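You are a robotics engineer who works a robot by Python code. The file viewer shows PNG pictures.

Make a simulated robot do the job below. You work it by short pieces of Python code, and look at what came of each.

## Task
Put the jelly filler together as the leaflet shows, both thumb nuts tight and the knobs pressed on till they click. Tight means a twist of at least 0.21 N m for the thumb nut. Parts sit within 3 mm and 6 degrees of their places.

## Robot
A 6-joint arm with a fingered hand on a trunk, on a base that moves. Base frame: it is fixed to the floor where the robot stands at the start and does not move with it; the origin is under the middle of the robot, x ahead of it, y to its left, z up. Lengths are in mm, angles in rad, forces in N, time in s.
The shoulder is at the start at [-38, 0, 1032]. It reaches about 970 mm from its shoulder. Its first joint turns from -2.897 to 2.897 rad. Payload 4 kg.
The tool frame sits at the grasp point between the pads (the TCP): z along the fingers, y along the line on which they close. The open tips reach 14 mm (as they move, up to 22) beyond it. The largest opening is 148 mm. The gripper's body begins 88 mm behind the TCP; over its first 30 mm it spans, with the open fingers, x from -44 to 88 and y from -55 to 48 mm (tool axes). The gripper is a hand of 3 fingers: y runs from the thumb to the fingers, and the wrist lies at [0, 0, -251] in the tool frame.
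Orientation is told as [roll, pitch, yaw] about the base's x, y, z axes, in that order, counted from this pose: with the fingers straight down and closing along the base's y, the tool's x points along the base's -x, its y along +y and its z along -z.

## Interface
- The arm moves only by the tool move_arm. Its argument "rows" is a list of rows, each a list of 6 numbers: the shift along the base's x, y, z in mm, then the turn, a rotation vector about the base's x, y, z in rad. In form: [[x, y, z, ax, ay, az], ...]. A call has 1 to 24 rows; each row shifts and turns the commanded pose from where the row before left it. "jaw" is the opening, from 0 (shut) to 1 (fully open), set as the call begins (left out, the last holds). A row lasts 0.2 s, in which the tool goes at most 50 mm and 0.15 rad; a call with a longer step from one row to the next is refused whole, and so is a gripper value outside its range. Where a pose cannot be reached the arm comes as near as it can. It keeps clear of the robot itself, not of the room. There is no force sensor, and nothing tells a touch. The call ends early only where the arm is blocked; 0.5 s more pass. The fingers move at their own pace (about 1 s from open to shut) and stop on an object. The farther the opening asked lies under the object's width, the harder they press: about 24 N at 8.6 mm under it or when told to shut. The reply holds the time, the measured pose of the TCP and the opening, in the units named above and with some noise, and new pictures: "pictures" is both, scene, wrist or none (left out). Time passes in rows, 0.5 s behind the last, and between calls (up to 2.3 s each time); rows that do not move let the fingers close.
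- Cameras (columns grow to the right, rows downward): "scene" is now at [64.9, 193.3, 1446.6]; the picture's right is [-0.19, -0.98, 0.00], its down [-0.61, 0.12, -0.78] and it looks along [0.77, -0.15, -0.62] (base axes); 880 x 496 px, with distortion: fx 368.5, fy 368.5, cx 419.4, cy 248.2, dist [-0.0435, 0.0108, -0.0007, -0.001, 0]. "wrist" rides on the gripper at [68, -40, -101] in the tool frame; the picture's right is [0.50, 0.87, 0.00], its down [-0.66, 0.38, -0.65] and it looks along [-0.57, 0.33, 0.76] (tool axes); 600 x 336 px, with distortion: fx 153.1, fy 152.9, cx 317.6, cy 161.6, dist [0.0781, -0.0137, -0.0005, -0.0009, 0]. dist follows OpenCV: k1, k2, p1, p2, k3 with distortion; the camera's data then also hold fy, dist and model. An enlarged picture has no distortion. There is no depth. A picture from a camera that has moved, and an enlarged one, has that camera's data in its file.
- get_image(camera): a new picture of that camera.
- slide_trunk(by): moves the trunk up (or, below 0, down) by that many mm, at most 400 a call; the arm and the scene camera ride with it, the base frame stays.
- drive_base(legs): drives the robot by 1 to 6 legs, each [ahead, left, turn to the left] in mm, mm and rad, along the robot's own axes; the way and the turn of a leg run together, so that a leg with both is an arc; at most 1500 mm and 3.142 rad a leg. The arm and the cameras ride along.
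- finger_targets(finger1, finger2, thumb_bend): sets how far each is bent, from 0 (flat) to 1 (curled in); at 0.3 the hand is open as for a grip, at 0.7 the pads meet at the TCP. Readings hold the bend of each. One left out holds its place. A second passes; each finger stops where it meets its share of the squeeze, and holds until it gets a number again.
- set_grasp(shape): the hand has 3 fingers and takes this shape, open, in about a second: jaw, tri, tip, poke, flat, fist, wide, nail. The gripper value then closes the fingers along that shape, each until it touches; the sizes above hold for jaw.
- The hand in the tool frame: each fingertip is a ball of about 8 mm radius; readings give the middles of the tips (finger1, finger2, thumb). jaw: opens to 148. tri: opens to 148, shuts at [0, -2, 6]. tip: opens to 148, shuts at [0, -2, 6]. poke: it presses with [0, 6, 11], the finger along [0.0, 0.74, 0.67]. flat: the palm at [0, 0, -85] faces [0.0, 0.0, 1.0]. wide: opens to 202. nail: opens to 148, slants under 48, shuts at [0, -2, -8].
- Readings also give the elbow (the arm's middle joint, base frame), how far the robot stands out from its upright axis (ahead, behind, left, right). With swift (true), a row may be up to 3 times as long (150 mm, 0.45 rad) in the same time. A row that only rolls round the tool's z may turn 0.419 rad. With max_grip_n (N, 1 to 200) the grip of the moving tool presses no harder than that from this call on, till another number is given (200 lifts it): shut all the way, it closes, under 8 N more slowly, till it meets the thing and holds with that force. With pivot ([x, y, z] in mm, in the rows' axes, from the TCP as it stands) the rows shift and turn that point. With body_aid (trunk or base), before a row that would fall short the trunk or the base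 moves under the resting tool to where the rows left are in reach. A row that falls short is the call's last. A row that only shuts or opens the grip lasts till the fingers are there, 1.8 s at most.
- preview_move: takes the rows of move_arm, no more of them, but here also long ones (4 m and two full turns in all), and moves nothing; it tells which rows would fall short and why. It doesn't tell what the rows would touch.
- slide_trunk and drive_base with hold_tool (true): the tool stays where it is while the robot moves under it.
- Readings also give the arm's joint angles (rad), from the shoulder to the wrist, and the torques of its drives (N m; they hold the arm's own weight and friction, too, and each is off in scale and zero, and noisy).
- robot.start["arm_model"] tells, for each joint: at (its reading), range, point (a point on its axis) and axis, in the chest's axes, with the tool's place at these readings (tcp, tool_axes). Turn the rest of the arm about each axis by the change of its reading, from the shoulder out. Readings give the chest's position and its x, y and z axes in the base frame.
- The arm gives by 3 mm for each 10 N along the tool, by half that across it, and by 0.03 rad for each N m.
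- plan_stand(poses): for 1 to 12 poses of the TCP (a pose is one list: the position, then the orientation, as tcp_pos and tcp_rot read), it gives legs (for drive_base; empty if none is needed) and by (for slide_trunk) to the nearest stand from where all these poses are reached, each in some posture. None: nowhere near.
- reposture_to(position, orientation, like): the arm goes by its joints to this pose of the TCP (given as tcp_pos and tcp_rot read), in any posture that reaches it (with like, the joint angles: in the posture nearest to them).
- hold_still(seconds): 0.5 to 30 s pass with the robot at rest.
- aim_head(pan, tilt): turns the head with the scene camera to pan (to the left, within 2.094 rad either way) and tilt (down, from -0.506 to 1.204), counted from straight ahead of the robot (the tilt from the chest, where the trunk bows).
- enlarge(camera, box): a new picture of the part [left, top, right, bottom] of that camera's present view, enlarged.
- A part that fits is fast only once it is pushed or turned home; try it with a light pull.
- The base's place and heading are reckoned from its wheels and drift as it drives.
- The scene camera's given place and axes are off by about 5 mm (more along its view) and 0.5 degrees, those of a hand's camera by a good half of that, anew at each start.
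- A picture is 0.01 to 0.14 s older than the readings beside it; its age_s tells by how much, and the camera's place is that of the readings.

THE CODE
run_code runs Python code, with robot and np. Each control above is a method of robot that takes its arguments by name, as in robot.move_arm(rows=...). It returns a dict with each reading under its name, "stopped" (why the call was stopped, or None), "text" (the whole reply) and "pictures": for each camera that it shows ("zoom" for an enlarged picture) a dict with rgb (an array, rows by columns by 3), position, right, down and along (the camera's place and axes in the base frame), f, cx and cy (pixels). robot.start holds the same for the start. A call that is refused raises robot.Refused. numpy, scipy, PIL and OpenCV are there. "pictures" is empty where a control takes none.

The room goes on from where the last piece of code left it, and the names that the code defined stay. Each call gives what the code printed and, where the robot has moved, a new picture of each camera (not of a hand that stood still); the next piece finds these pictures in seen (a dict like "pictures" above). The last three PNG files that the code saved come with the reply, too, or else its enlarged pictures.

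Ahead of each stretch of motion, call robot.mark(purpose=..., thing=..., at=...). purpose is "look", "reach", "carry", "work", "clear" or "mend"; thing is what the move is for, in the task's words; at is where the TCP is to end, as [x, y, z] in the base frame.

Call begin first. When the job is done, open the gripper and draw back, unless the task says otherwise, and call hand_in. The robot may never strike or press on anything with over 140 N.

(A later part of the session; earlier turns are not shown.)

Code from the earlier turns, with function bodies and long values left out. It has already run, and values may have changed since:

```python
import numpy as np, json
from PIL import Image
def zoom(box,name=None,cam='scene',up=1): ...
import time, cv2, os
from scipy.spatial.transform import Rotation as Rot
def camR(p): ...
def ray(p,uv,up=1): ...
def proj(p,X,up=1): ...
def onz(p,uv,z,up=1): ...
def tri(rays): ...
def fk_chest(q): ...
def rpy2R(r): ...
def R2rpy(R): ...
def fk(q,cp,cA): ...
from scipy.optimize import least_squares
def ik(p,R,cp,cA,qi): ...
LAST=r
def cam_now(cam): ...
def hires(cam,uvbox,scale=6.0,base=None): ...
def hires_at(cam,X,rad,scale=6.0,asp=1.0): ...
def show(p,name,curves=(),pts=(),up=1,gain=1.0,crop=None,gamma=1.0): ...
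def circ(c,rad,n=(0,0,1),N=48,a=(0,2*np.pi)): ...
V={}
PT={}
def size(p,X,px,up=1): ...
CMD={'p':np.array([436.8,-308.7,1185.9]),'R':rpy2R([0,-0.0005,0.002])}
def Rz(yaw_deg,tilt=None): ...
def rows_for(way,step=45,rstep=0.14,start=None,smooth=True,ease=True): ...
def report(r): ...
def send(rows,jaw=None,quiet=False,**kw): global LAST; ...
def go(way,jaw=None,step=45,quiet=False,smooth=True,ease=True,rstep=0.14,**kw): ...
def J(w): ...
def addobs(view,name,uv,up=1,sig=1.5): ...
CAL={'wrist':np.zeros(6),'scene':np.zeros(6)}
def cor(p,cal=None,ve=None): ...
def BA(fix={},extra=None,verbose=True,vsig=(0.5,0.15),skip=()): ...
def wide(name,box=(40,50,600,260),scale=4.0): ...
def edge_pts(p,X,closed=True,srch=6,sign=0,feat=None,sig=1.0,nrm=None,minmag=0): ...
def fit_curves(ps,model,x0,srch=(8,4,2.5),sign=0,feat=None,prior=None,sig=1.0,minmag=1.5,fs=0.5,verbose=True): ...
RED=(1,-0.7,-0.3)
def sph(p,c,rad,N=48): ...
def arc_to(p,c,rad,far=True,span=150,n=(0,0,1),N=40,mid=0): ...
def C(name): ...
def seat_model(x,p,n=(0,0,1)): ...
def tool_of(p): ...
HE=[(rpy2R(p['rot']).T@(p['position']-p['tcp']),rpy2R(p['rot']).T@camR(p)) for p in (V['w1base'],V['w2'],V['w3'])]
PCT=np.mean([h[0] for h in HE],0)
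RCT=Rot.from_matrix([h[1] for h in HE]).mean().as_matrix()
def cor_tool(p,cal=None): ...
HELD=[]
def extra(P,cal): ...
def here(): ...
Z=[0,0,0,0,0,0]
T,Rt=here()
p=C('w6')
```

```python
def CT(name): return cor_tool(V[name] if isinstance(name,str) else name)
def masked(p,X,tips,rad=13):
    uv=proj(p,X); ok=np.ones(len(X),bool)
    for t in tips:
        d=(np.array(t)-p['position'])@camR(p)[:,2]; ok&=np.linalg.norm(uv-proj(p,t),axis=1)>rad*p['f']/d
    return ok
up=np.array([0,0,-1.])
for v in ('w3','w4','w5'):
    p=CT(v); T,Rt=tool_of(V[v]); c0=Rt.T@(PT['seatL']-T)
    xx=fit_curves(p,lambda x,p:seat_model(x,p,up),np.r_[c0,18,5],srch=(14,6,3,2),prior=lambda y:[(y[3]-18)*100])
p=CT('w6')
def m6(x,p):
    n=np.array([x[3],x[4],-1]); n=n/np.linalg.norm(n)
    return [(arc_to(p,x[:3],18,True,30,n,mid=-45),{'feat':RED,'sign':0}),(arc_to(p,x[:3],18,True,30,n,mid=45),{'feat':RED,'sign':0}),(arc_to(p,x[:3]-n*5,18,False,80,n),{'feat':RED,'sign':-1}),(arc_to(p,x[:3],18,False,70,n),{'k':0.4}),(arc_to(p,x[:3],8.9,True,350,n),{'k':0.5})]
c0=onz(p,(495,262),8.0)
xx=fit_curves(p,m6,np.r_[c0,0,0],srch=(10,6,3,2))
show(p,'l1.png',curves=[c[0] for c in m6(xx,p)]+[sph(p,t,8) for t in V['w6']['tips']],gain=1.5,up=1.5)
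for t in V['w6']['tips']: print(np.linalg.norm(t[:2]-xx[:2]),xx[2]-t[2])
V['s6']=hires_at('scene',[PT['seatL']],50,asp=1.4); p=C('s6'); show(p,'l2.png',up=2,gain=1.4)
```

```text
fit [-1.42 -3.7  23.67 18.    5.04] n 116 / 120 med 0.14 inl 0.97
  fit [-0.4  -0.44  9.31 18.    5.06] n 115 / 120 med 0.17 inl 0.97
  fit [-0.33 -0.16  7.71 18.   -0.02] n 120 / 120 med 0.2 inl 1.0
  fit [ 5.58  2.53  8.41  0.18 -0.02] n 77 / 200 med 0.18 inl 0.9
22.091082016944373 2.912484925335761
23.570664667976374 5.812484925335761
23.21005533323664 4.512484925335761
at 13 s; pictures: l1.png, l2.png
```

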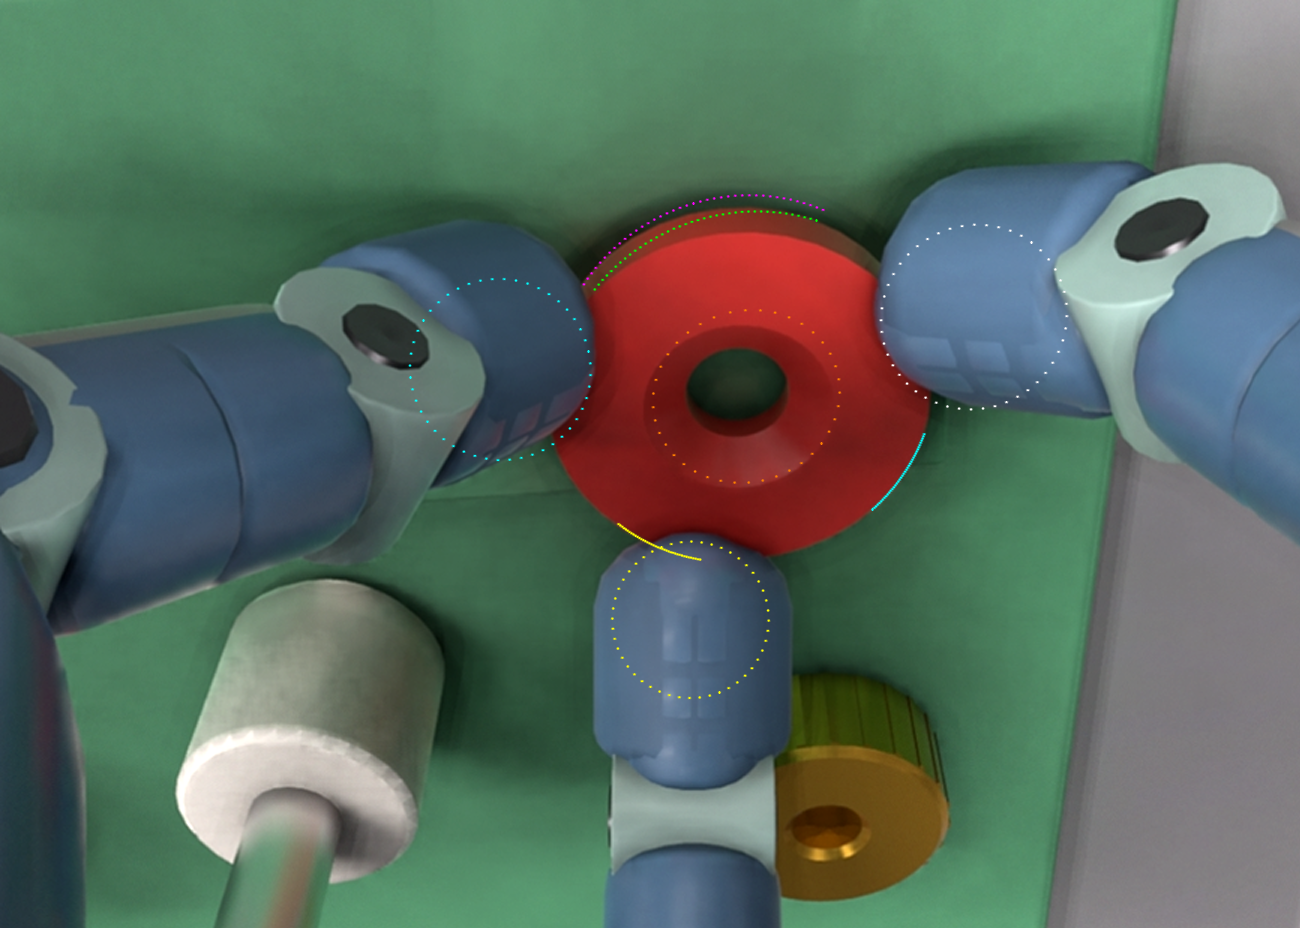

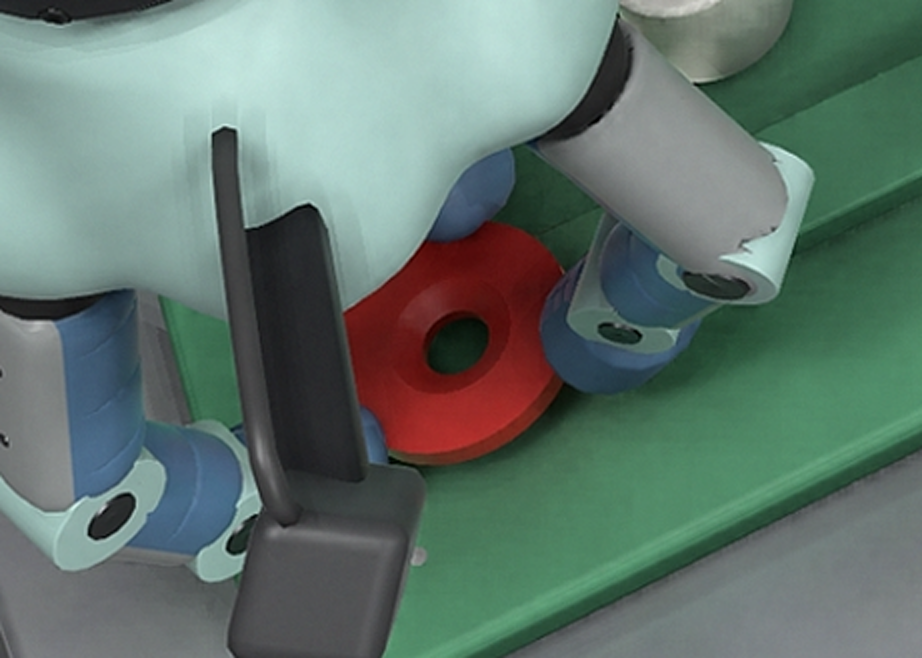

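```python
p=CT('w6')
def m6(x,p):
    n=np.array([x[3],x[4],-1]); n=n/np.linalg.norm(n)
    return [(arc_to(p,x[:3],18,True,20,n,mid=-62),{'feat':RED,'sign':0}),(arc_to(p,x[:3],18,True,45,n,mid=50),{'feat':RED,'sign':0}),(arc_to(p,x[:3]-n*5,18,False,60,n),{'feat':RED,'sign':-1}),(arc_to(p,x[:3],18,False,60,n),{'k':0.5}),(arc_to(p,x[:3],9,True,350,n),{'k':0.5})]
c0=onz(p,(495,269),7.6)
xx=fit_curves(p,m6,np.r_[c0,0,0],srch=(6,3,2),prior=lambda y:y[3:]*10)
im1=show(p,None,curves=[c[0] for c in m6(xx,p)],gain=1.5)
Rt=CMD['R']; print('seat now',CMD['p']+Rt@xx[:3])
p=C('w2')
for uv,zz in [((652,262),897),((165,290),897),((652,348),897),((185,374),897),((652,254),889),((165,282),889)]: print(uv,onz(p,uv,zz))
p=C('s1mat')
for uv,zz in [((369,1016),897),((387,1062),897),((390,1073),889),((707,856),897)]: print(uv,onz(p,uv,zz))
show(C('w3'),'l2.png',crop=[1900,520,2700,960],up=2,gain=1.5)
Image.fromarray(im1).save('l1.png')
```

```text
fit [ 4.77  2.05  7.3   0.02 -0.01] n 196 / 200 med 0.08 inl 1.0
seat now [547.24 281.26 902.  ]
(652, 262) [538.27 301.97 897.  ]
(165, 290) [544.45 195.52 897.  ]
(652, 348) [557.31 304.   897.  ]
(185, 374) [563.73 195.6  897.  ]
(652, 254) [539.07 303.05 889.  ]
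(165, 282) [545.42 193.06 889.  ]
(369, 1016) [555.64 303.91 897.  ]
(387, 1062) [538.96 301.68 897.  ]
(390, 1073) [539.23 303.02 889.  ]
(707, 856) [562.67 195.27 897.  ]
at 13 s; pictures: l2.png, l1.png
```

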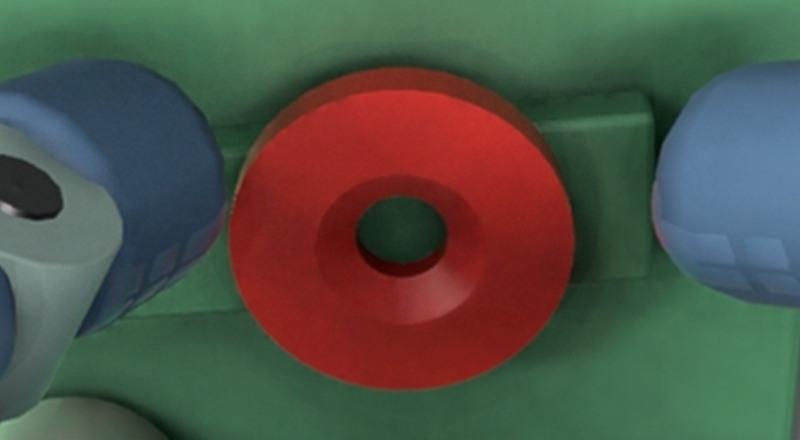

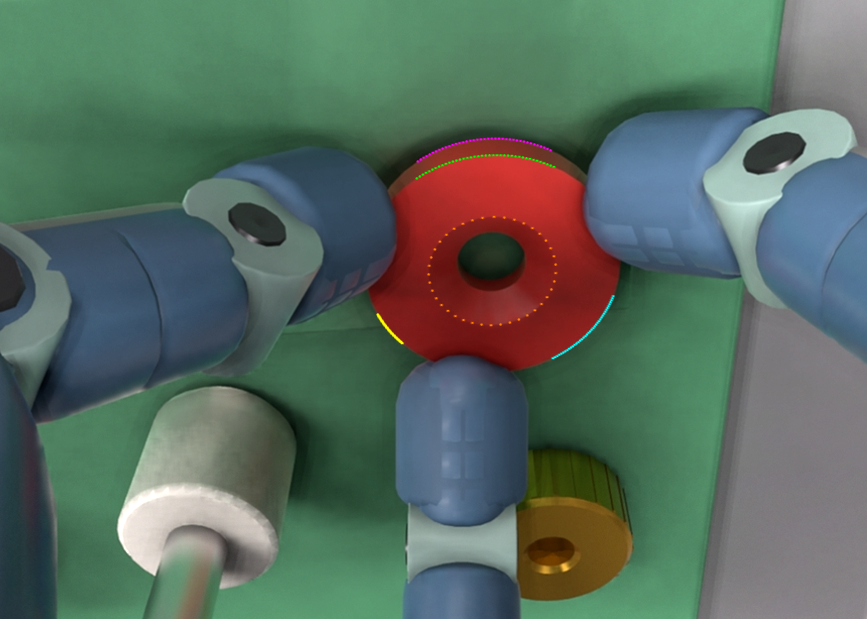

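```python
def to_cam(Xt):
    c=CAL['wrist']; return (RCT@Rot.from_rotvec(c[:3]*1e-3).as_matrix()).T@(np.array(Xt)-PCT-RCT@c[3:])
Xc=to_cam(xx[:3])
def g(d): 
    c=xx[:3]+np.array([-0.866*d[0],0.5*d[0],d[1]])
    return [np.hypot(np.linalg.norm(t[:2]-c[:2])-18,c[2]-t[2])-7.6 for t in V['w6']['tips']]
s=least_squares(g,[2,2]); print(s.x,s.fun)
HELD.append((Xc,xx[:3]+np.array([-0.866*s.x[0],0.5*s.x[0],s.x[1]]),0.7))
sd=BA(extra=extra,vsig=(1.2,0.5))
for n in ('seatL','seatR','ballL','ballR','nutRtop','tubeRbot','tubeLbot','sockL','sockR','rodL','rodR','pistL'): print(n,PT[n],sd[n])
p=CT('w6'); xx=fit_curves(p,m6,np.r_[HELD[0][1],0,0],srch=(6,3,2),prior=lambda y:y[3:]*10); sL=CMD['p']+CMD['R']@xx[:3]; print(sL)
robot.mark(purpose='mend',thing='valve seat',at=[545.5,281.3,903.5])
r=send([Z,Z],jaw=J(52),pictures='none')
r=go([([sL[0]-4,sL[1],909],Rz(-28)),([sL[0]-4,sL[1],sL[2]-2.5+6],Rz(-27))],step=4,pictures='none',ease=False,smooth=False); T,Rt=here()
V['w7']=hires_at('wrist',[PT['seatL']],45,asp=1.4); p=CT('w7')
xx=fit_curves(p,lambda x,p:seat_model(x,p,up),np.r_[CMD['R'].T@(sL-CMD['p']),18,5],srch=(14,6,3,2),prior=lambda y:[(y[3]-18)*100,(y[4]-5)*100])
show(p,'l1.png',curves=[circ(xx[:3],18)]+[sph(p,t,8) for t in V['w7']['tips']],gain=1.3)
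```

```text
[2.25 2.32] [-0.16 -0.06  0.2 ]
wrist [ 0.41  1.94 -2.53 -3.4   1.15  5.6 ] sd [2.73 1.97 2.35 0.33 0.74 0.69]
scene [-1.9  -7.28 -5.66  1.36  0.09 -0.55] sd [3.82 3.58 2.13 2.78 2.72 1.69]
s1mat rms 0.77 ve [ 0.04  0.02  0.15 -0.01 -0.01  0.  ] []
w1mat rms 0.73 ve [ 0.18  0.57 -0.06 -0.15  0.01 -0.07] []
s1base rms 0.56 ve [ 0.04  0.02  0.15 -0.01 -0.01  0.  ] []
w1base rms 0.66 ve [ 0.18  0.57 -0.06 -0.15  0.01 -0.07] []
w2full rms 1.06 ve [ 0.22 -0.05  0.11  0.08  0.24  0.13] [('brFL', [-4.1, 0.6])]
w2 rms 0.3 ve [ 0.22 -0.05  0.11  0.08  0.24  0.13] []
w3 rms 0.8 ve [-0.65 -0.27  0.31  0.07 -0.24 -0.05] []
seatL [551.92 276.91 900.73] [1.11 0.5  1.75]
seatR [558.42 134.23 897.42] [0.91 0.78 1.19]
ballL [678.41 301.74 896.  ] [1.74 0.66 1.72]
ballR [553.85   4.63 894.11] [1.07 0.96 1.41]
nutRtop [622.41  37.71 899.92] [0.91 0.89 1.11]
tubeRbot [553.4   57.11 887.47] [0.93 0.95 1.16]
tubeLbot [669.78 236.06 887.89] [1.23 0.63 1.42]
sockL [ 624.32 -249.88  923.27] [1.42 1.   1.89]
sockR [ 636.56 -339.    923.8 ] [1.7  1.   2.28]
rodL [ 616.87 -194.53 1012.18] [1.16 0.95 1.51]
rodR [ 644.34 -392.47 1012.66] [1.85 0.96 2.26]
pistL [591.61 233.97 973.91] [1.06 0.55 0.98]
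  fit [ 2.95  3.18  9.54  0.02 -0.01] n 196 / 200 med 0.09 inl 1.0
[549.39 281.26 899.76]
t 14.7 tcp [550.8, 276.3, 910.0] rot [-0.004, -0.002, -0.561] err [ 0.6 -0.7  0.7] [-4.5  0.4 -2.5] w 51.7 stop None
   tips [[30.6, 17.2, 6.0], [-29.3, 15.9, 6.6], [-0.1, -33.0, 7.4]] q [-0.604, 0.604, 0.0, 1.885, -0.094, 0.586, -0.328] tq [-1.07, -16.82, 0.67, -5.16, -0.02, 0.02, 0.06] chest [119.7, 1.6, 1163.6]
t 15.8 tcp [546.4, 280.7, 905.2] rot [-0.001, -0.002, -0.474] err [ 1.01 -0.56  1.94] [-1.8 -1.3 -2.8] w 52.0 stop None
   tips [[30.6, 17.2, 6.0], [-29.9, 16.9, 6.0], [-0.1, -33.0, 7.4]] q [-0.614, 0.613, 0.0, 1.894, -0.096, 0.569, -0.4] tq [-0.4, -15.48, 0.56, -4.12, -0.08, 0.1, 0.04] chest [119.6, 1.6, 1163.6]
   cam-tool [544.33 279.56 903.97] err [-1.05 -1.7   0.71] [-3.7 -1.5 -1.8]
  fit [-3.8   2.82  4.77 18.    5.  ] n 117 / 120 med 0.14 inl 0.97
at 16 s; pictures: scene, wrist, l1.png
```

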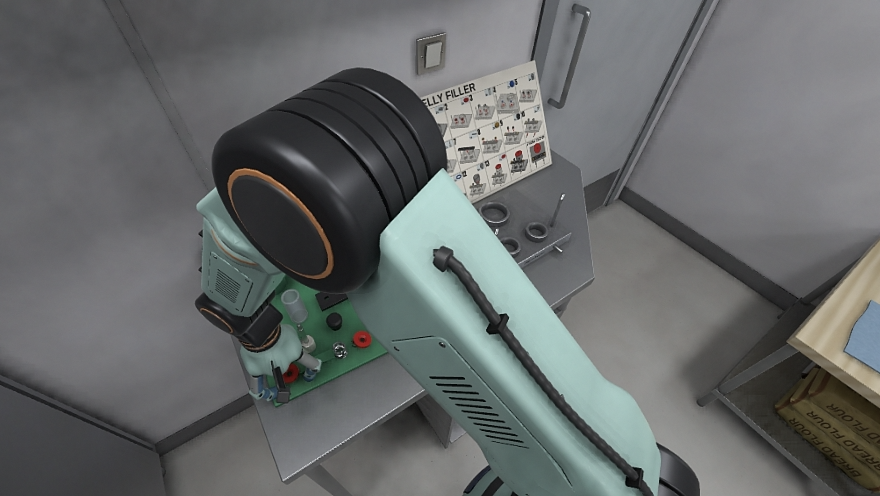

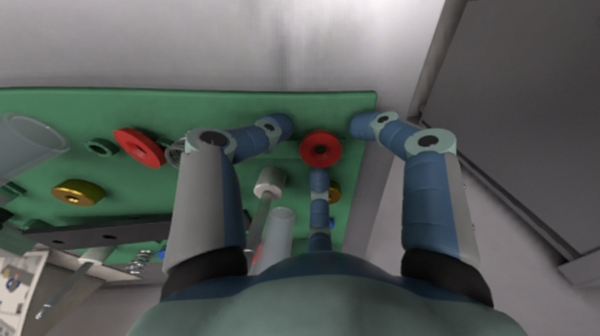

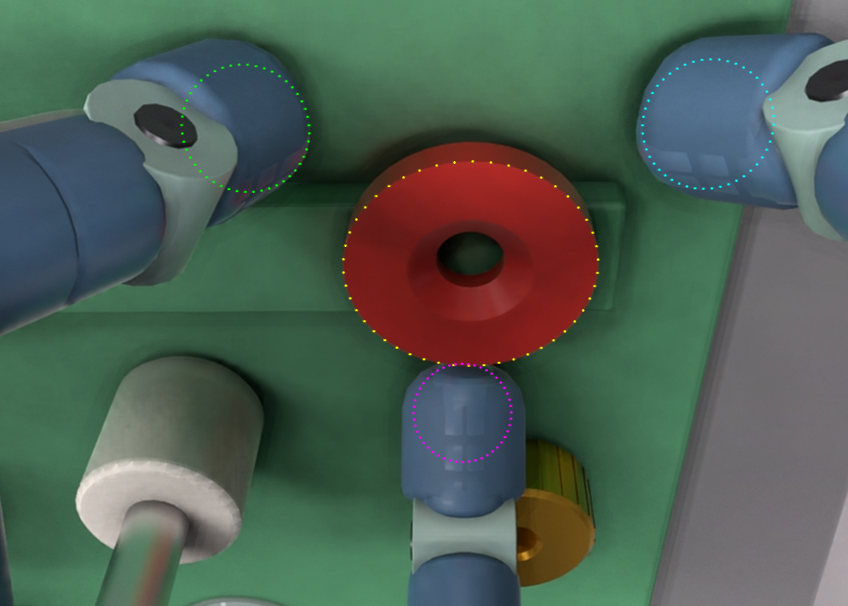

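```python
r=send([Z],jaw=J(31),max_grip_n=8,pictures='none')
V['w8']=hires_at('wrist',[PT['seatL']],45,asp=1.4); p=CT('w8')
def circum(tp):
    tp=np.array(tp); A=2*(tp[1:,:2]-tp[0,:2]); b=(tp[1:,:2]**2).sum(1)-(tp[0,:2]**2).sum(); c=np.linalg.solve(A,b); return c,np.linalg.norm(tp[0,:2]-c)
print(circum(LAST['fingertips']))
def m6(x,p):
    n=np.array([x[3],x[4],-1]); n=n/np.linalg.norm(n)
    return [(arc_to(p,x[:3],18,True,40,n,mid=-60),{'feat':RED,'sign':-1}),(arc_to(p,x[:3],18,True,40,n,mid=60),{'feat':RED,'sign':-1}),(arc_to(p,x[:3]-n*5,18,False,60,n),{'feat':RED,'sign':-1}),(arc_to(p,x[:3],18,False,60,n),{'k':0.5}),(arc_to(p,x[:3],9,True,350,n),{'k':0.5})]
xx=fit_curves(p,m6,np.r_[circum(LAST['fingertips'])[0],4.8,0,0],srch=(10,6,3,2),prior=lambda y:y[3:]*10)
show(p,'l1.png',curves=[c[0] for c in m6(xx,p)]+[sph(p,t,8) for t in V['w8']['tips']],gain=1.3)
```

```text
t 17.0 tcp [545.6, 280.5, 904.1] rot [-0.001, -0.002, -0.474] err [ 0.21 -0.76  0.84] [-1.8 -1.3 -2.8] w 38.4 stop None
   tips [[20.0, 12.1, 4.3], [-20.0, 10.4, 4.4], [-0.4, -24.0, 3.1]] q [-0.614, 0.614, 0.0, 1.894, -0.094, 0.567, -0.401] tq [-1.27, -16.94, 0.45, -5.03, -0.08, 0.07, 0.08] chest [119.7, 1.6, 1163.6]
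(array([ 0.51, -0.7 ]), np.float64(23.318653367117133))
  fit [ 1.64 -0.8   2.53  0.1  -0.06] n 121 / 200 med 0.11 inl 1.0
at 17 s; pictures: scene, wrist, l1.png
```

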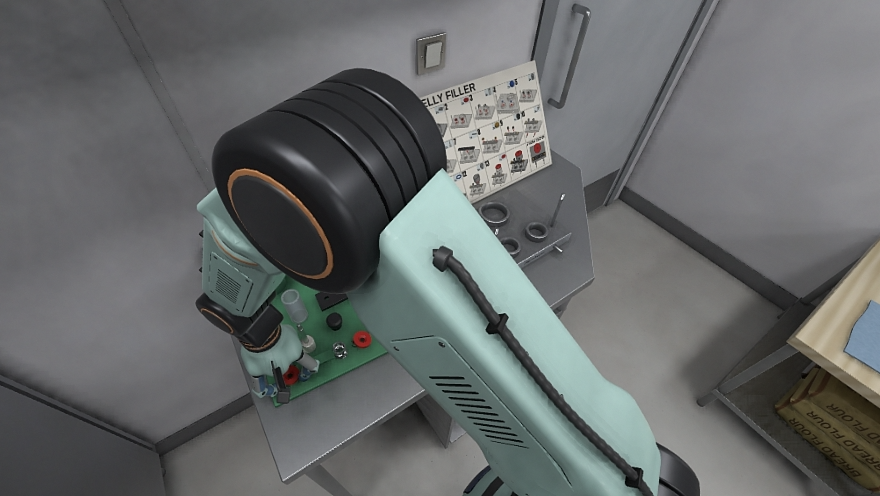

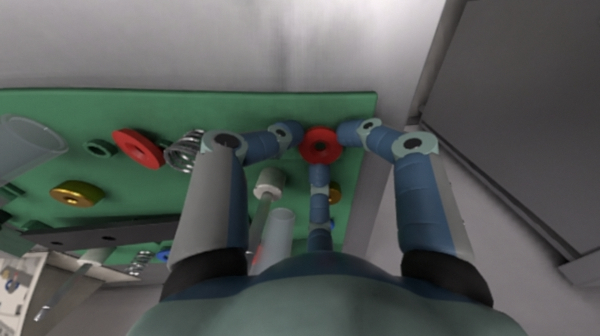

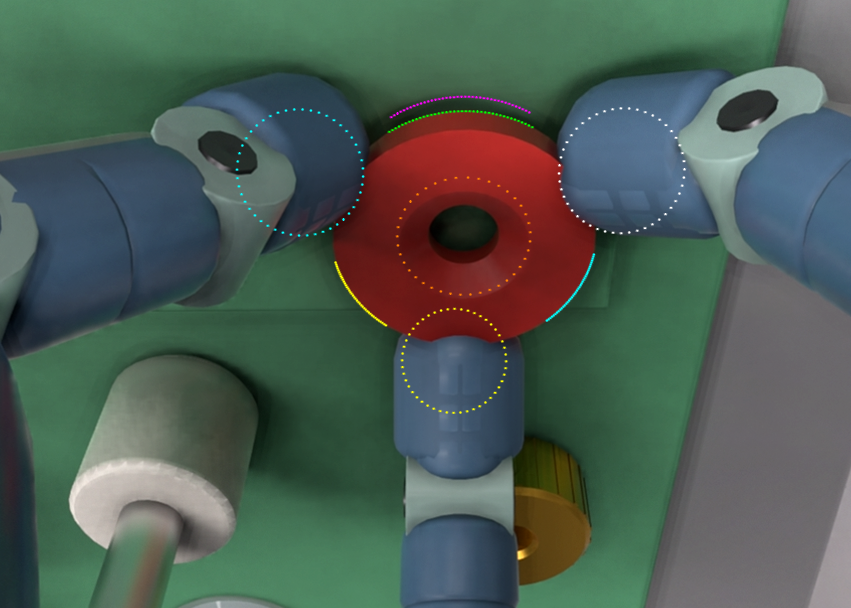

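```python
xx=fit_curves(p,m6,np.r_[onz(p,(464,243),4.5),0,0],srch=(5,3,2),prior=lambda y:y[3:]*10)
robot.mark(purpose='carry',thing='valve seat',at=[545,281,1000])
r=go([(CMD['p']+[0,0,14],None,7),(CMD['p']+[-4,0,105],None,30)],pictures='none')
V['w9']=hires_at('wrist',[CMD['p']+[0,0,-5]],45,asp=1.4); p=CT('w9')
print(circum(LAST['fingertips']))
xx=fit_curves(p,m6,xx,srch=(6,3,2),prior=lambda y:y[3:]*10)
show(p,'l1.png',curves=[c[0] for c in m6(xx,p)]+[sph(p,t,8) for t in V['w9']['tips']],gain=1.3)
V['s9']=hires_at('scene',[CMD['p']],50,asp=1.4); p=C('s9'); show(p,'l2.png',up=1.5,gain=1.4)
```

```text
fit [-0.3   0.42  3.65  0.01 -0.  ] n 192 / 200 med 0.09 inl 1.0
t 18.9 tcp [540.4, 280.2, 1008.5] rot [0.001, -0.002, -0.474] err [-0.99 -1.06  0.24] [-0.  -2.2 -2.8] w 38.3 stop None
   tips [[20.0, 12.1, 4.3], [-20.0, 10.4, 4.4], [-0.4, -24.0, 3.1]] q [-0.63, 0.41, 0.0, 1.868, -0.073, 0.794, -0.415] tq [-1.34, -15.13, 0.46, -6.34, -0.03, 0.09, 0.1] chest [119.7, 1.6, 1163.6]
(array([ 0.51, -0.7 ]), np.float64(23.318653367117133))
  fit [-0.5   0.52  3.95  0.01 -0.01] n 192 / 200 med 0.09 inl 1.0
at 19 s; pictures: scene, wrist, l1.png, l2.png
```

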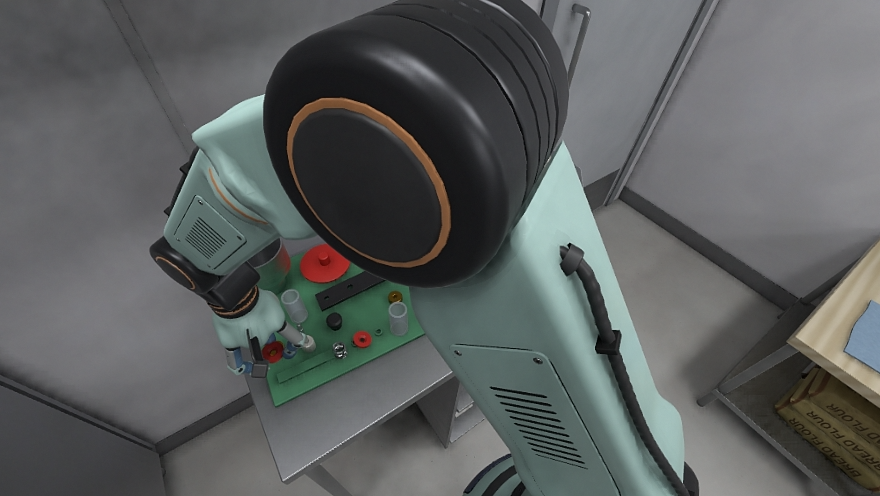

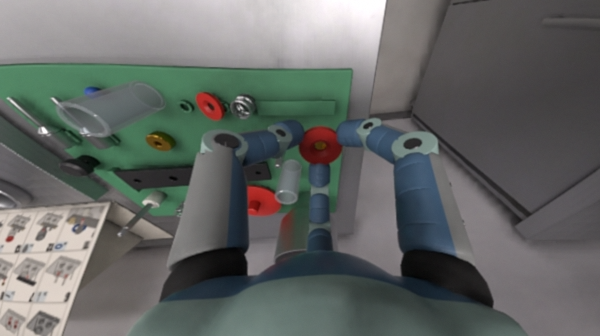

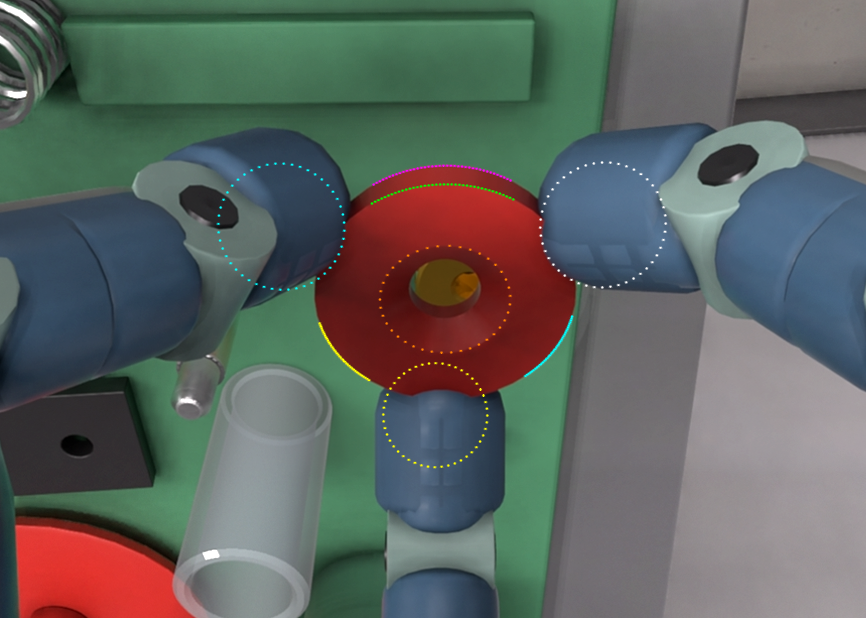

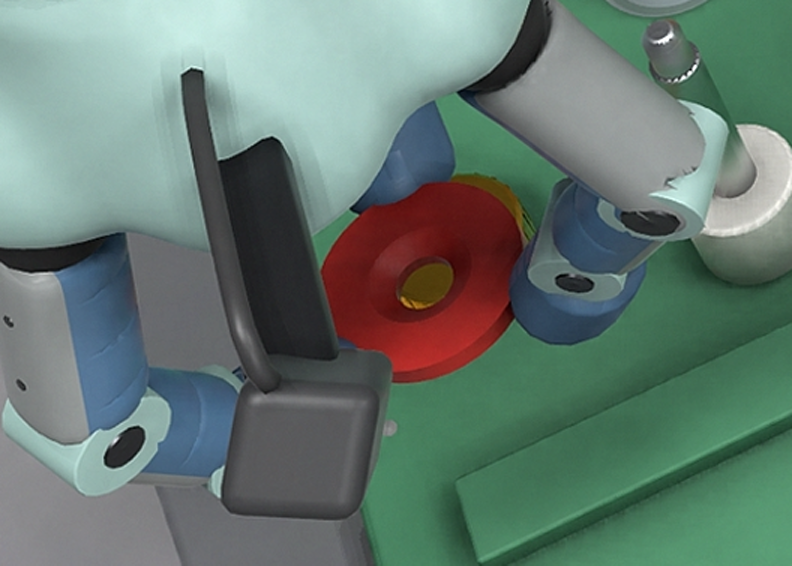

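```python
HELD[:]=[(to_cam(xx[:3]),np.array([0.51,-0.7]),0.7)]
seat_cam=to_cam(xx[:3])
sd=BA(extra=extra,vsig=(1.2,0.5),verbose=False); print(PT['sockL'],PT['rodL'],PT['tubeRbot'])
robot.mark(purpose='carry',thing='valve seat',at=[623,-250,985])
r=go([([560,120,1045],Rz(-20)),([605,-170,1055],Rz(-7)),([622,-250,1045],Rz(-5),35),([623,-250,985],Rz(-5),25)],pictures='none'); T,Rt=here()
p=wide('w10',(100,50,520,290),4.5)
show(cor(p),'l1.png',curves=[circ(PT['sockL'],26.5),circ(PT['sockR'],26.5),circ(PT['sockH'],38.5)],pts=[PT[k] for k in ('rodL','rodR','rodLb','rodRb','FLtop','FRtop')],gain=1.3)
```

```text
wrist [ 0.2   2.66 -2.77 -3.59  1.53  2.76] sd [2.77 1.99 2.38 0.35 1.97 2.35]
scene [-1.59 -7.49 -5.9   2.23 -0.4  -3.49] sd [3.91 3.61 2.13 2.81 3.01 2.74]
[ 623.25 -250.36  925.36] [ 615.78 -194.98 1014.33] [552.07  56.93 889.67]
t 22.5 tcp [623.1, -249.6, 985.4] rot [0.004, 0.0, -0.09] err [0.1 0.4 0.4] [ 4.  -0.4 -2.7] w 37.5 stop None
   tips [[20.0, 12.1, 4.3], [-19.7, 12.6, 3.8], [0.2, -23.0, 3.7]] q [0.499, 0.562, 0.0, 1.669, 0.059, 0.838, -2.018] tq [0.13, -17.1, 0.53, -6.77, -0.1, -0.07, 0.12] chest [119.6, 1.6, 1163.6]
   cam-tool [ 622.69 -250.4   984.75] err [-0.31 -0.4  -0.25] [ 2.2 -2.9 -2.9]
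at 22 s; pictures: scene, wrist, l1.png
```

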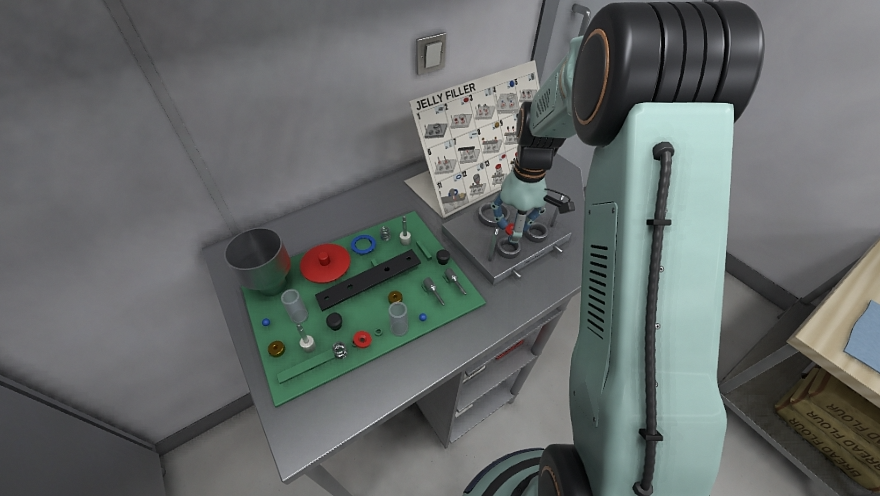

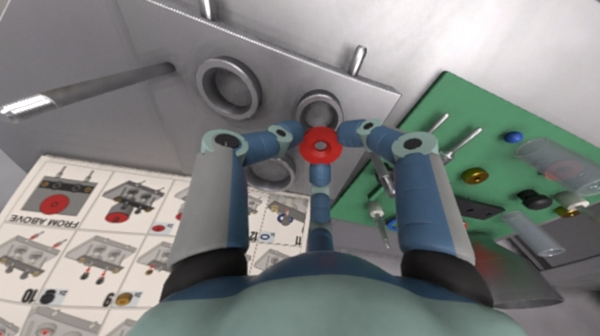

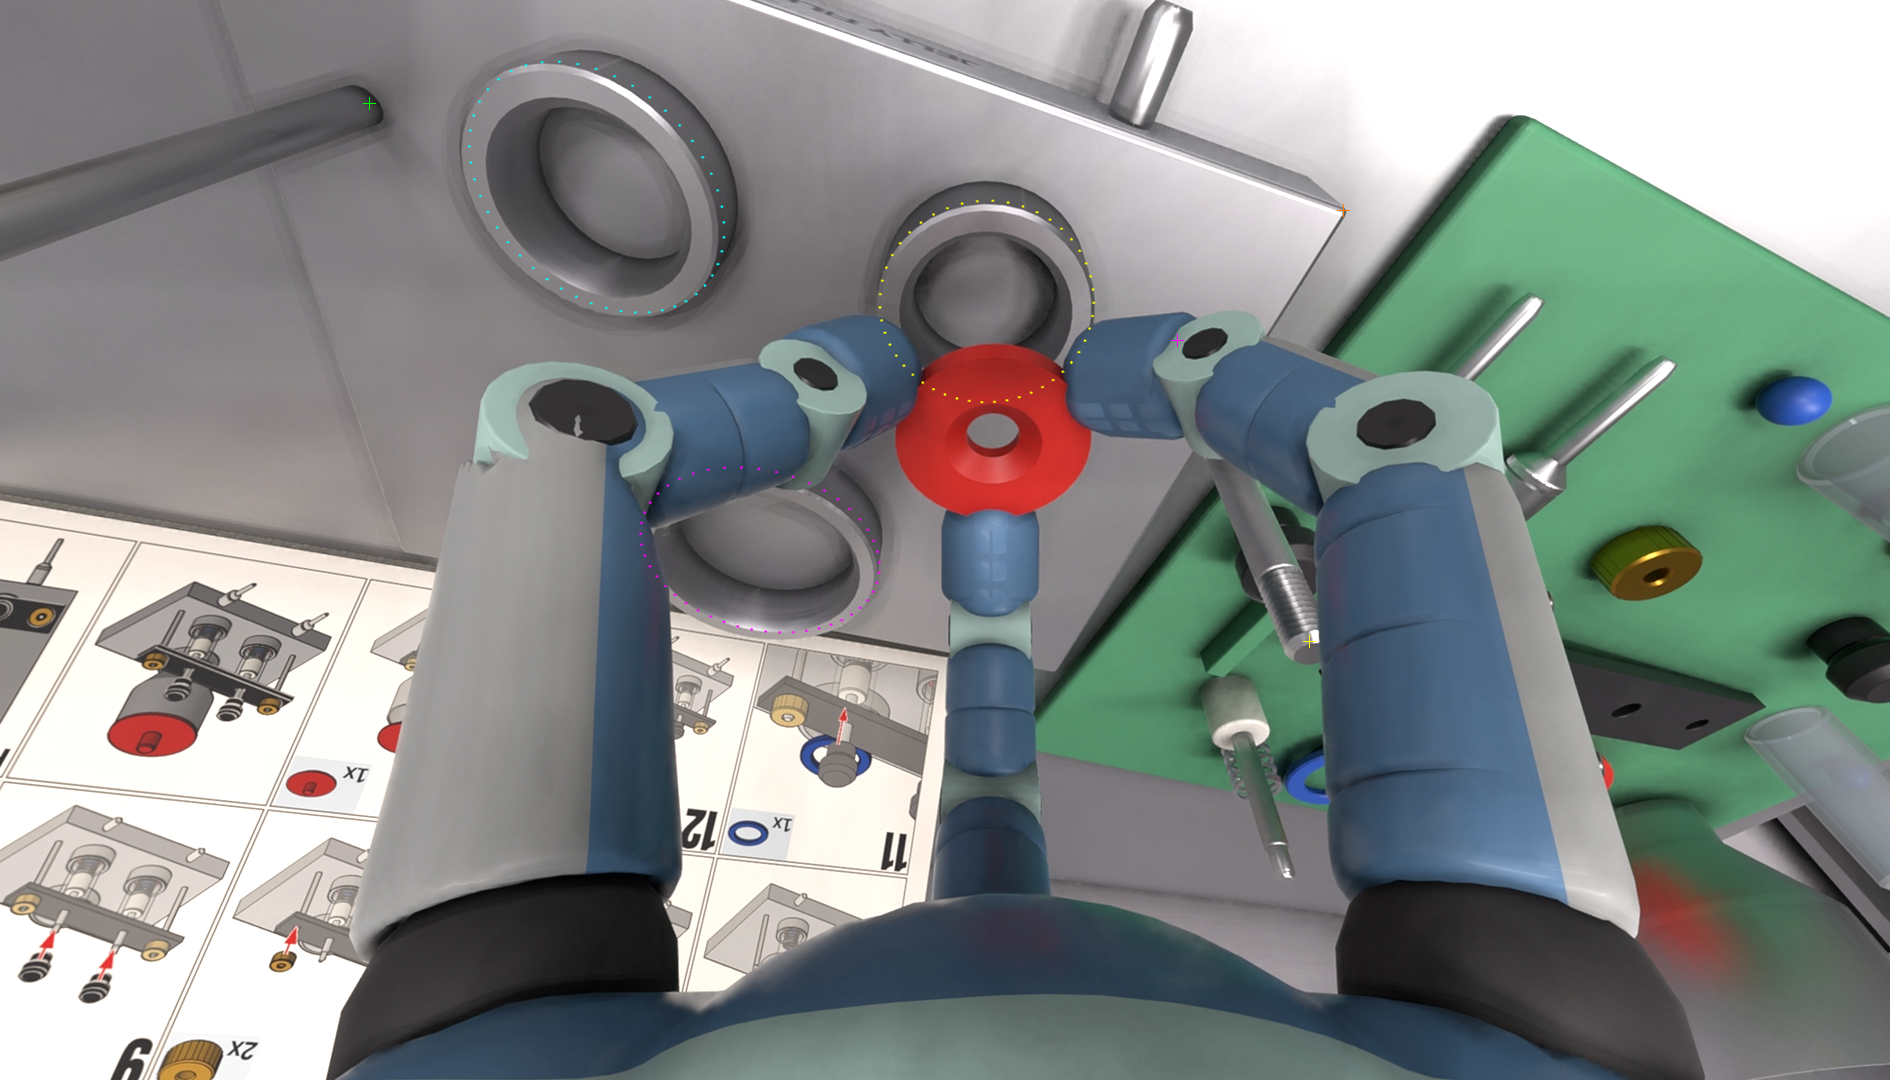

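```python
def vis_mask(p,X,boxes):
    uv=proj(p,X); ok=np.ones(len(X),bool)
    for b in boxes: ok&=~((uv[:,0]>b[0])&(uv[:,0]<b[2])&(uv[:,1]>b[1])&(uv[:,1]<b[3]))
    return ok
def sock_curves(p,c,Ri,Ro,Rb,h,hb,span_i=350):
    c=np.array(c,float)
    return [(arc_to(p,c,Ri,False,span_i,N=60),{}),(arc_to(p,c-[0,0,h],Ro,False,110),{}),(arc_to(p,c-[0,0,hb],Rb,True,100),{})]
p=C('w10')
def ms(x,p): return sock_curves(p,x[:3],x[3],x[4],x[5],x[6],x[7])
c0=onz(p,(589,193),925.4)
xs=fit_curves(p,ms,np.r_[c0,20.3,26.5,19,16,16],srch=(8,4,2),prior=lambda y:[(y[2]-925.4)*10])
im=show(p,None,curves=[c[0] for c in ms(xs,p)],crop=[420,20,780,350],gain=1.1); Image.fromarray(cv2.resize(im,None,fx=2.5,fy=2.5,interpolation=cv2.INTER_CUBIC)).save('l1.png')
q=hires_at('wrist',[PT['sockR']],36); show(cor(q),'l2.png',up=2,gain=1.3)
q=hires_at('wrist',[PT['rodR']],12,asp=1.5); show(cor(q),'l3.png',up=1)
```

```text
fit [ 637.98 -341.6   925.4    21.56   27.32   18.89   18.3    18.33] n 138 / 140 med 0.09 inl 1.0
at 22 s; pictures: l1.png, l2.png, l3.png
```

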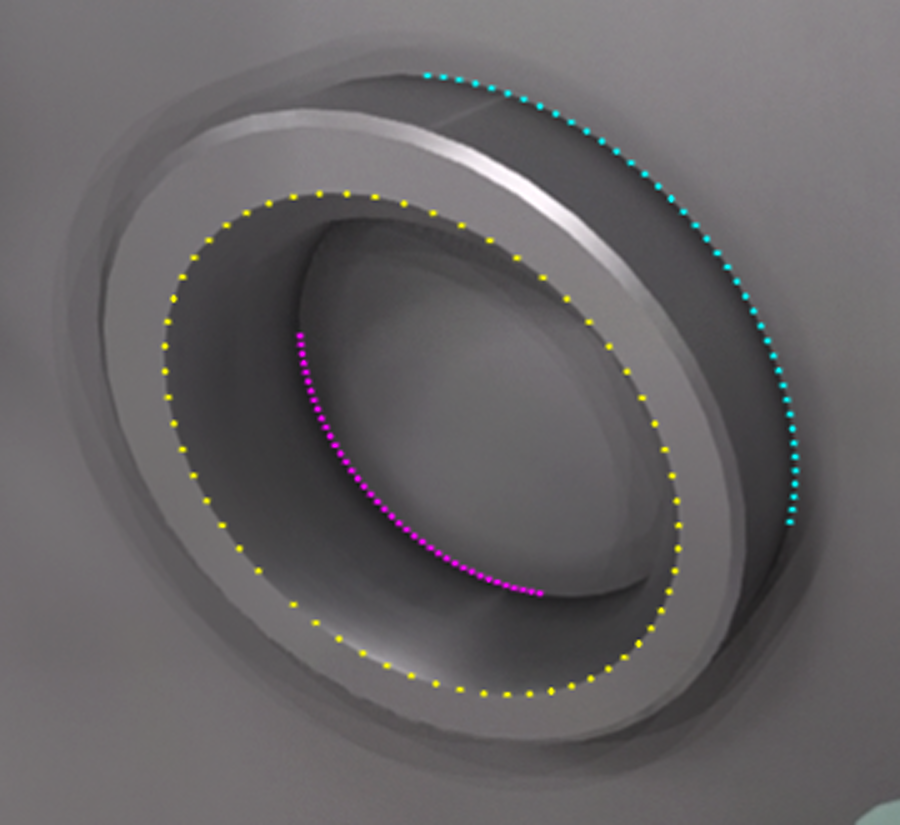

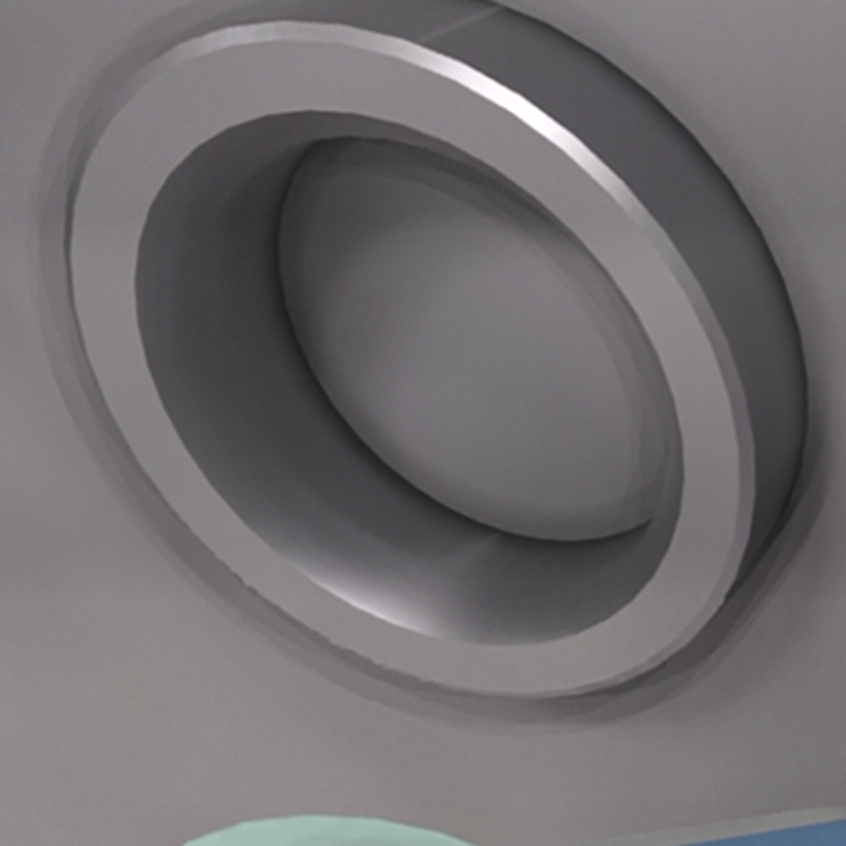

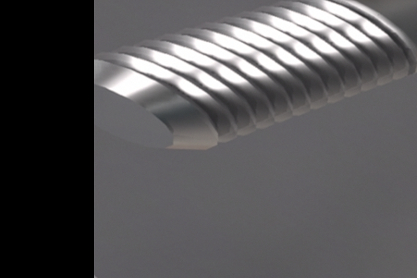

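```python
def fit_sock(view,name,span=350,z=None,c0=None,srch=(8,4,2),big=False):
    p=C(view); z=PT[name][2] if z is None else z
    c0=PT[name] if c0 is None else c0
    Ri,Ro,Rb=(21.4,27.1,18.75) if not big else (33.6,39.4,31)
    def m(x,p):
        s=x[3]; return sock_curves(p,[x[0],x[1],z],Ri*s,Ro*s,Rb*s,18.15*s,18.15*s,span)[:(3 if span>300 else 2)]
    x=fit_curves(p,m,[c0[0],c0[1],1.],srch=srch)
    addobs(view,name,proj(p,[x[0],x[1],z])[0],sig=0.5); return x,[c[0] for c in m(x,p)]
cv=[]
for v in ('w1base','s1base'):
    for n in ('sockL','sockR'): fit_sock(v,n,srch=(5,3,2))
fit_sock('w10','sockR',c0=xs[:3]); fit_sock('w10','sockL',span=190)
for k,uv in dict(FLtop=(1346,211),nutRtop=(1655,576),ballR=(1794,401),pistRtop=(1287,874),rodL=(1304,651),h2=(1626,710),h1=(1697,724),brFL=(1765,705),brBL=(1681,749),nozAtip=(1667,364),nozBtip=(1535,300)).items(): addobs('w10',k,uv,sig=2)
V['w10r']=q; addobs('w10r','rodR',(118,116),sig=6)
sd=BA(extra=extra,vsig=(1.5,0.6))
for n in ('seatR','tubeRbot','tubeLbot','sockL','sockR','sockH','rodL','rodR','FLtop'): print(n,PT[n],sd[n])
print(np.linalg.norm(PT['sockL']-PT['sockR']),np.linalg.norm(PT['rodL']-PT['rodR']))
def rel_tool(view,X):
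    p=C(view); Xc=camR(p).T@(np.array(X)-p['position']); q=CT(view); return q['position']+camR(q)@Xc
p=CT('w10'); xx=fit_curves(p,m6,np.r_[rel_tool('w10',C('w10')['position']+camR(C('w10'))@seat_cam),0,0],srch=(6,3,2),prior=lambda y:y[3:]*10)
print('socket in tool',rel_tool('w10',PT['sockL']),'base offset',CMD['R']@(rel_tool('w10',PT['sockL'])-xx[:3]))
```

```text
Traceback (most recent call last):
  File "code33", line 12, in <module>
    for n in ('sockL','sockR'): fit_sock(v,n,srch=(5,3,2))
                                ~~~~~~~~^^^^^^^^^^^^^^^^^^
  File "code33", line 8, in fit_sock
    x=fit_curves(p,m,[c0[0],c0[1],1.],srch=srch)
  File "code21", line 32, in fit_curves
    for c in model(x,p):
             ~~~~~^^^^^
  File "code33", line 7, in m
    s=x[3]; return sock_curves(p,[x[0],x[1],z],Ri*s,Ro*s,Rb*s,18.15*s,18.15*s,span)[:(3 if span>300 else 2)]
      ~^^^
IndexError: index 3 is out of bounds for axis 0 with size 3
at 22 s; pictures: none, as the robot has not moved
```

```python
def fit_sock(view,name,span=350,z=None,c0=None,srch=(8,4,2),big=False):
    p=C(view); z=PT[name][2] if z is None else z
    c0=PT[name] if c0 is None else c0
    Ri,Ro,Rb=(21.4,27.1,18.75) if not big else (33.6,39.4,31)
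    def m(x,p):
        s=x[2]; return sock_curves(p,[x[0],x[1],z],Ri*s,Ro*s,Rb*s,18.15*s,18.15*s,span)[:(3 if span>300 else 2)]
    x=fit_curves(p,m,[c0[0],c0[1],1.],srch=srch)
    addobs(view,name,proj(p,[x[0],x[1],z])[0],sig=0.5); return x,[c[0] for c in m(x,p)]
for v in ('w1base','s1base'):
    for n in ('sockL','sockR'): fit_sock(v,n,srch=(5,3,2))
fit_sock('w10','sockR',c0=xs[:3]); fit_sock('w10','sockL',span=190)
for k,uv in dict(FLtop=(1346,211),nutRtop=(1655,576),ballR=(1794,401),pistRtop=(1287,874),rodL=(1304,651),h2=(1626,710),h1=(1697,724),brFL=(1765,705),brBL=(1681,749),nozAtip=(1667,364),nozBtip=(1535,300)).items(): addobs('w10',k,uv,sig=2)
V['w10r']=q; addobs('w10r','rodR',(118,116),sig=6)
sd=BA(extra=extra,vsig=(1.5,0.6))
for n in ('seatR','tubeRbot','tubeLbot','sockL','sockR','sockH','rodL','rodR','FLtop'): print(n,PT[n],sd[n])
print(np.linalg.norm(PT['sockL']-PT['sockR']),np.linalg.norm(PT['rodL']-PT['rodR']))
def rel_tool(view,X):
    p=C(view); Xc=camR(p).T@(np.array(X)-p['position']); q=CT(view); return q['position']+camR(q)@Xc
p=CT('w10'); xx=fit_curves(p,m6,np.r_[rel_tool('w10',C('w10')['position']+camR(C('w10'))@seat_cam),0,0],srch=(6,3,2),prior=lambda y:y[3:]*10)
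print('socket in tool',rel_tool('w10',PT['sockL']),'base offset',CMD['R']@(rel_tool('w10',PT['sockL'])-xx[:3]))
```

```text
fit [ 624.83 -249.07    0.98] n 134 / 140 med 0.09 inl 1.0
  fit [ 637.22 -338.88    0.98] n 135 / 140 med 0.07 inl 0.99
  fit [ 624.78 -251.65    0.98] n 136 / 140 med 0.13 inl 0.99
  fit [ 637.12 -340.92    0.98] n 134 / 140 med 0.16 inl 0.96
  fit [ 637.7  -341.41    1.  ] n 138 / 140 med 0.1 inl 1.0
  fit [ 625.07 -249.76    1.01] n 100 / 100 med 0.09 inl 1.0
wrist [-1.33  0.85 -4.85 -3.39  1.37  2.81] sd [2.49 1.61 1.82 0.31 1.96 2.33]
scene [-0.06 -6.29 -6.95  1.76 -0.29 -5.07] sd [3.52 3.13 2.16 2.49 2.89 2.59]
s1mat rms 0.82 ve [ 0.01 -0.    0.23 -0.02 -0.02  0.02] []
w1mat rms 0.73 ve [ 0.31  0.43  0.19 -0.13 -0.17  0.24] []
s1base rms 0.51 ve [ 0.01 -0.    0.23 -0.02 -0.02  0.02] []
w1base rms 0.65 ve [ 0.31  0.43  0.19 -0.13 -0.17  0.24] []
w2full rms 1.07 ve [ 0.32 -0.15 -0.11  0.09  0.25  0.23] [('brFL', [-4.2, 0.5])]
w2 rms 0.34 ve [ 0.32 -0.15 -0.11  0.09  0.25  0.23] []
w3 rms 0.78 ve [-0.62 -0.39  0.06  0.24 -0.41 -0.13] []
w10 rms 0.66 ve [-0.43  0.05  0.48 -0.18  0.34 -0.38] []
w10r rms 1.9 ve [-0.43  0.05  0.48 -0.18  0.34 -0.38] []
seatR [557.52 133.5  899.66] [0.88 0.7  3.14]
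tubeRbot [552.53  56.19 889.91] [0.89 0.84 3.12]
tubeLbot [669.   235.69 890.22] [1.17 0.63 3.26]
sockL [ 622.95 -250.62  929.85] [0.88 0.63 3.08]
sockR [ 635.17 -339.42  930.77] [1.02 0.67 3.18]
sockH [ 733.24 -280.81  927.99] [1.47 0.94 3.44]
rodL [ 616.26 -195.85 1015.57] [0.86 0.74 3.05]
rodR [ 642.45 -393.07 1017.84] [1.1  0.87 3.13]
FLtop [ 568.24 -178.56  910.86] [0.9  0.76 3.09]
89.63804243027457 198.96748468608206
  fit [ 0.77 -0.06  1.48  0.    0.  ] n 191 / 200 med 0.08 inl 1.0
socket in tool [-0.36 -0.62 54.49] base offset [  1.08  -0.65 -53.01]
at 22 s; pictures: none, as the robot has not moved
```

```python
tgt=CMD['p']+[1.1,-0.65,-40.7]
robot.mark(purpose='carry',thing='valve seat',at=tgt.tolist())
r=go([(tgt,None)],step=12,pictures='none'); T,Rt=here()
V['w11']=hires_at('wrist',[PT['sockL']],50,asp=1.4); p=CT('w11')
def fit_sock_tool(view,c0,span=110,srch=(8,4,2),inner=False):
    p=CT(view); n=CMD['R'].T@[0,0,1.]
    def m(x,p):
        cs=[(arc_to(p,x[:3]-n*18.15,27.1,False,span,n),{}),(arc_to(p,x[:3],21.4,False,70,n),{})]
        if inner: cs=cs[:1]+[(arc_to(p,x[:3],21.4,False,inner,n),{})]
        return cs
    x=fit_curves(p,m,c0,srch=srch,prior=lambda y:[(y[2]-c0[2])*2]); return x,[c[0] for c in m(x,p)]
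xs,cv=fit_sock_tool('w11',np.array([0.7,0,13.8]),span=80)
xx=fit_curves(p,m6,xx,srch=(6,3,2),prior=lambda y:y[3:]*10)
show(p,'l1.png',curves=cv+[circ(xs,27.1),circ(xs,21.4)],gain=1.2)
V['s11']=hires_at('scene',[PT['sockL']],50,asp=1.4); show(C('s11'),'l2.png',up=2.5,gain=1.4)
```

```text
t 23.9 tcp [624.1, -250.9, 943.0] rot [0.004, 0.0, -0.09] err [ 0.   -0.25 -1.3 ] [ 4.  -0.4 -2.7] w 37.4 stop None
   tips [[20.0, 12.1, 4.3], [-18.6, 10.9, 3.1], [0.2, -23.0, 3.7]] q [0.497, 0.634, 0.0, 1.679, 0.065, 0.756, -2.023] tq [0.94, -18.37, 0.48, -5.7, -0.08, -0.08, 0.08] chest [119.7, 1.7, 1163.6]
   cam-tool [ 624.24 -251.2   942.7 ] err [ 0.14 -0.55 -1.6 ] [ 1.6 -2.6 -2. ]
  fit [-0.27  1.55 15.89] n 80 / 80 med 0.14 inl 0.99
  fit [ 0.88 -0.17  1.36  0.01 -0.  ] n 193 / 200 med 0.08 inl 1.0
at 24 s; pictures: scene, wrist, l1.png, l2.png
```

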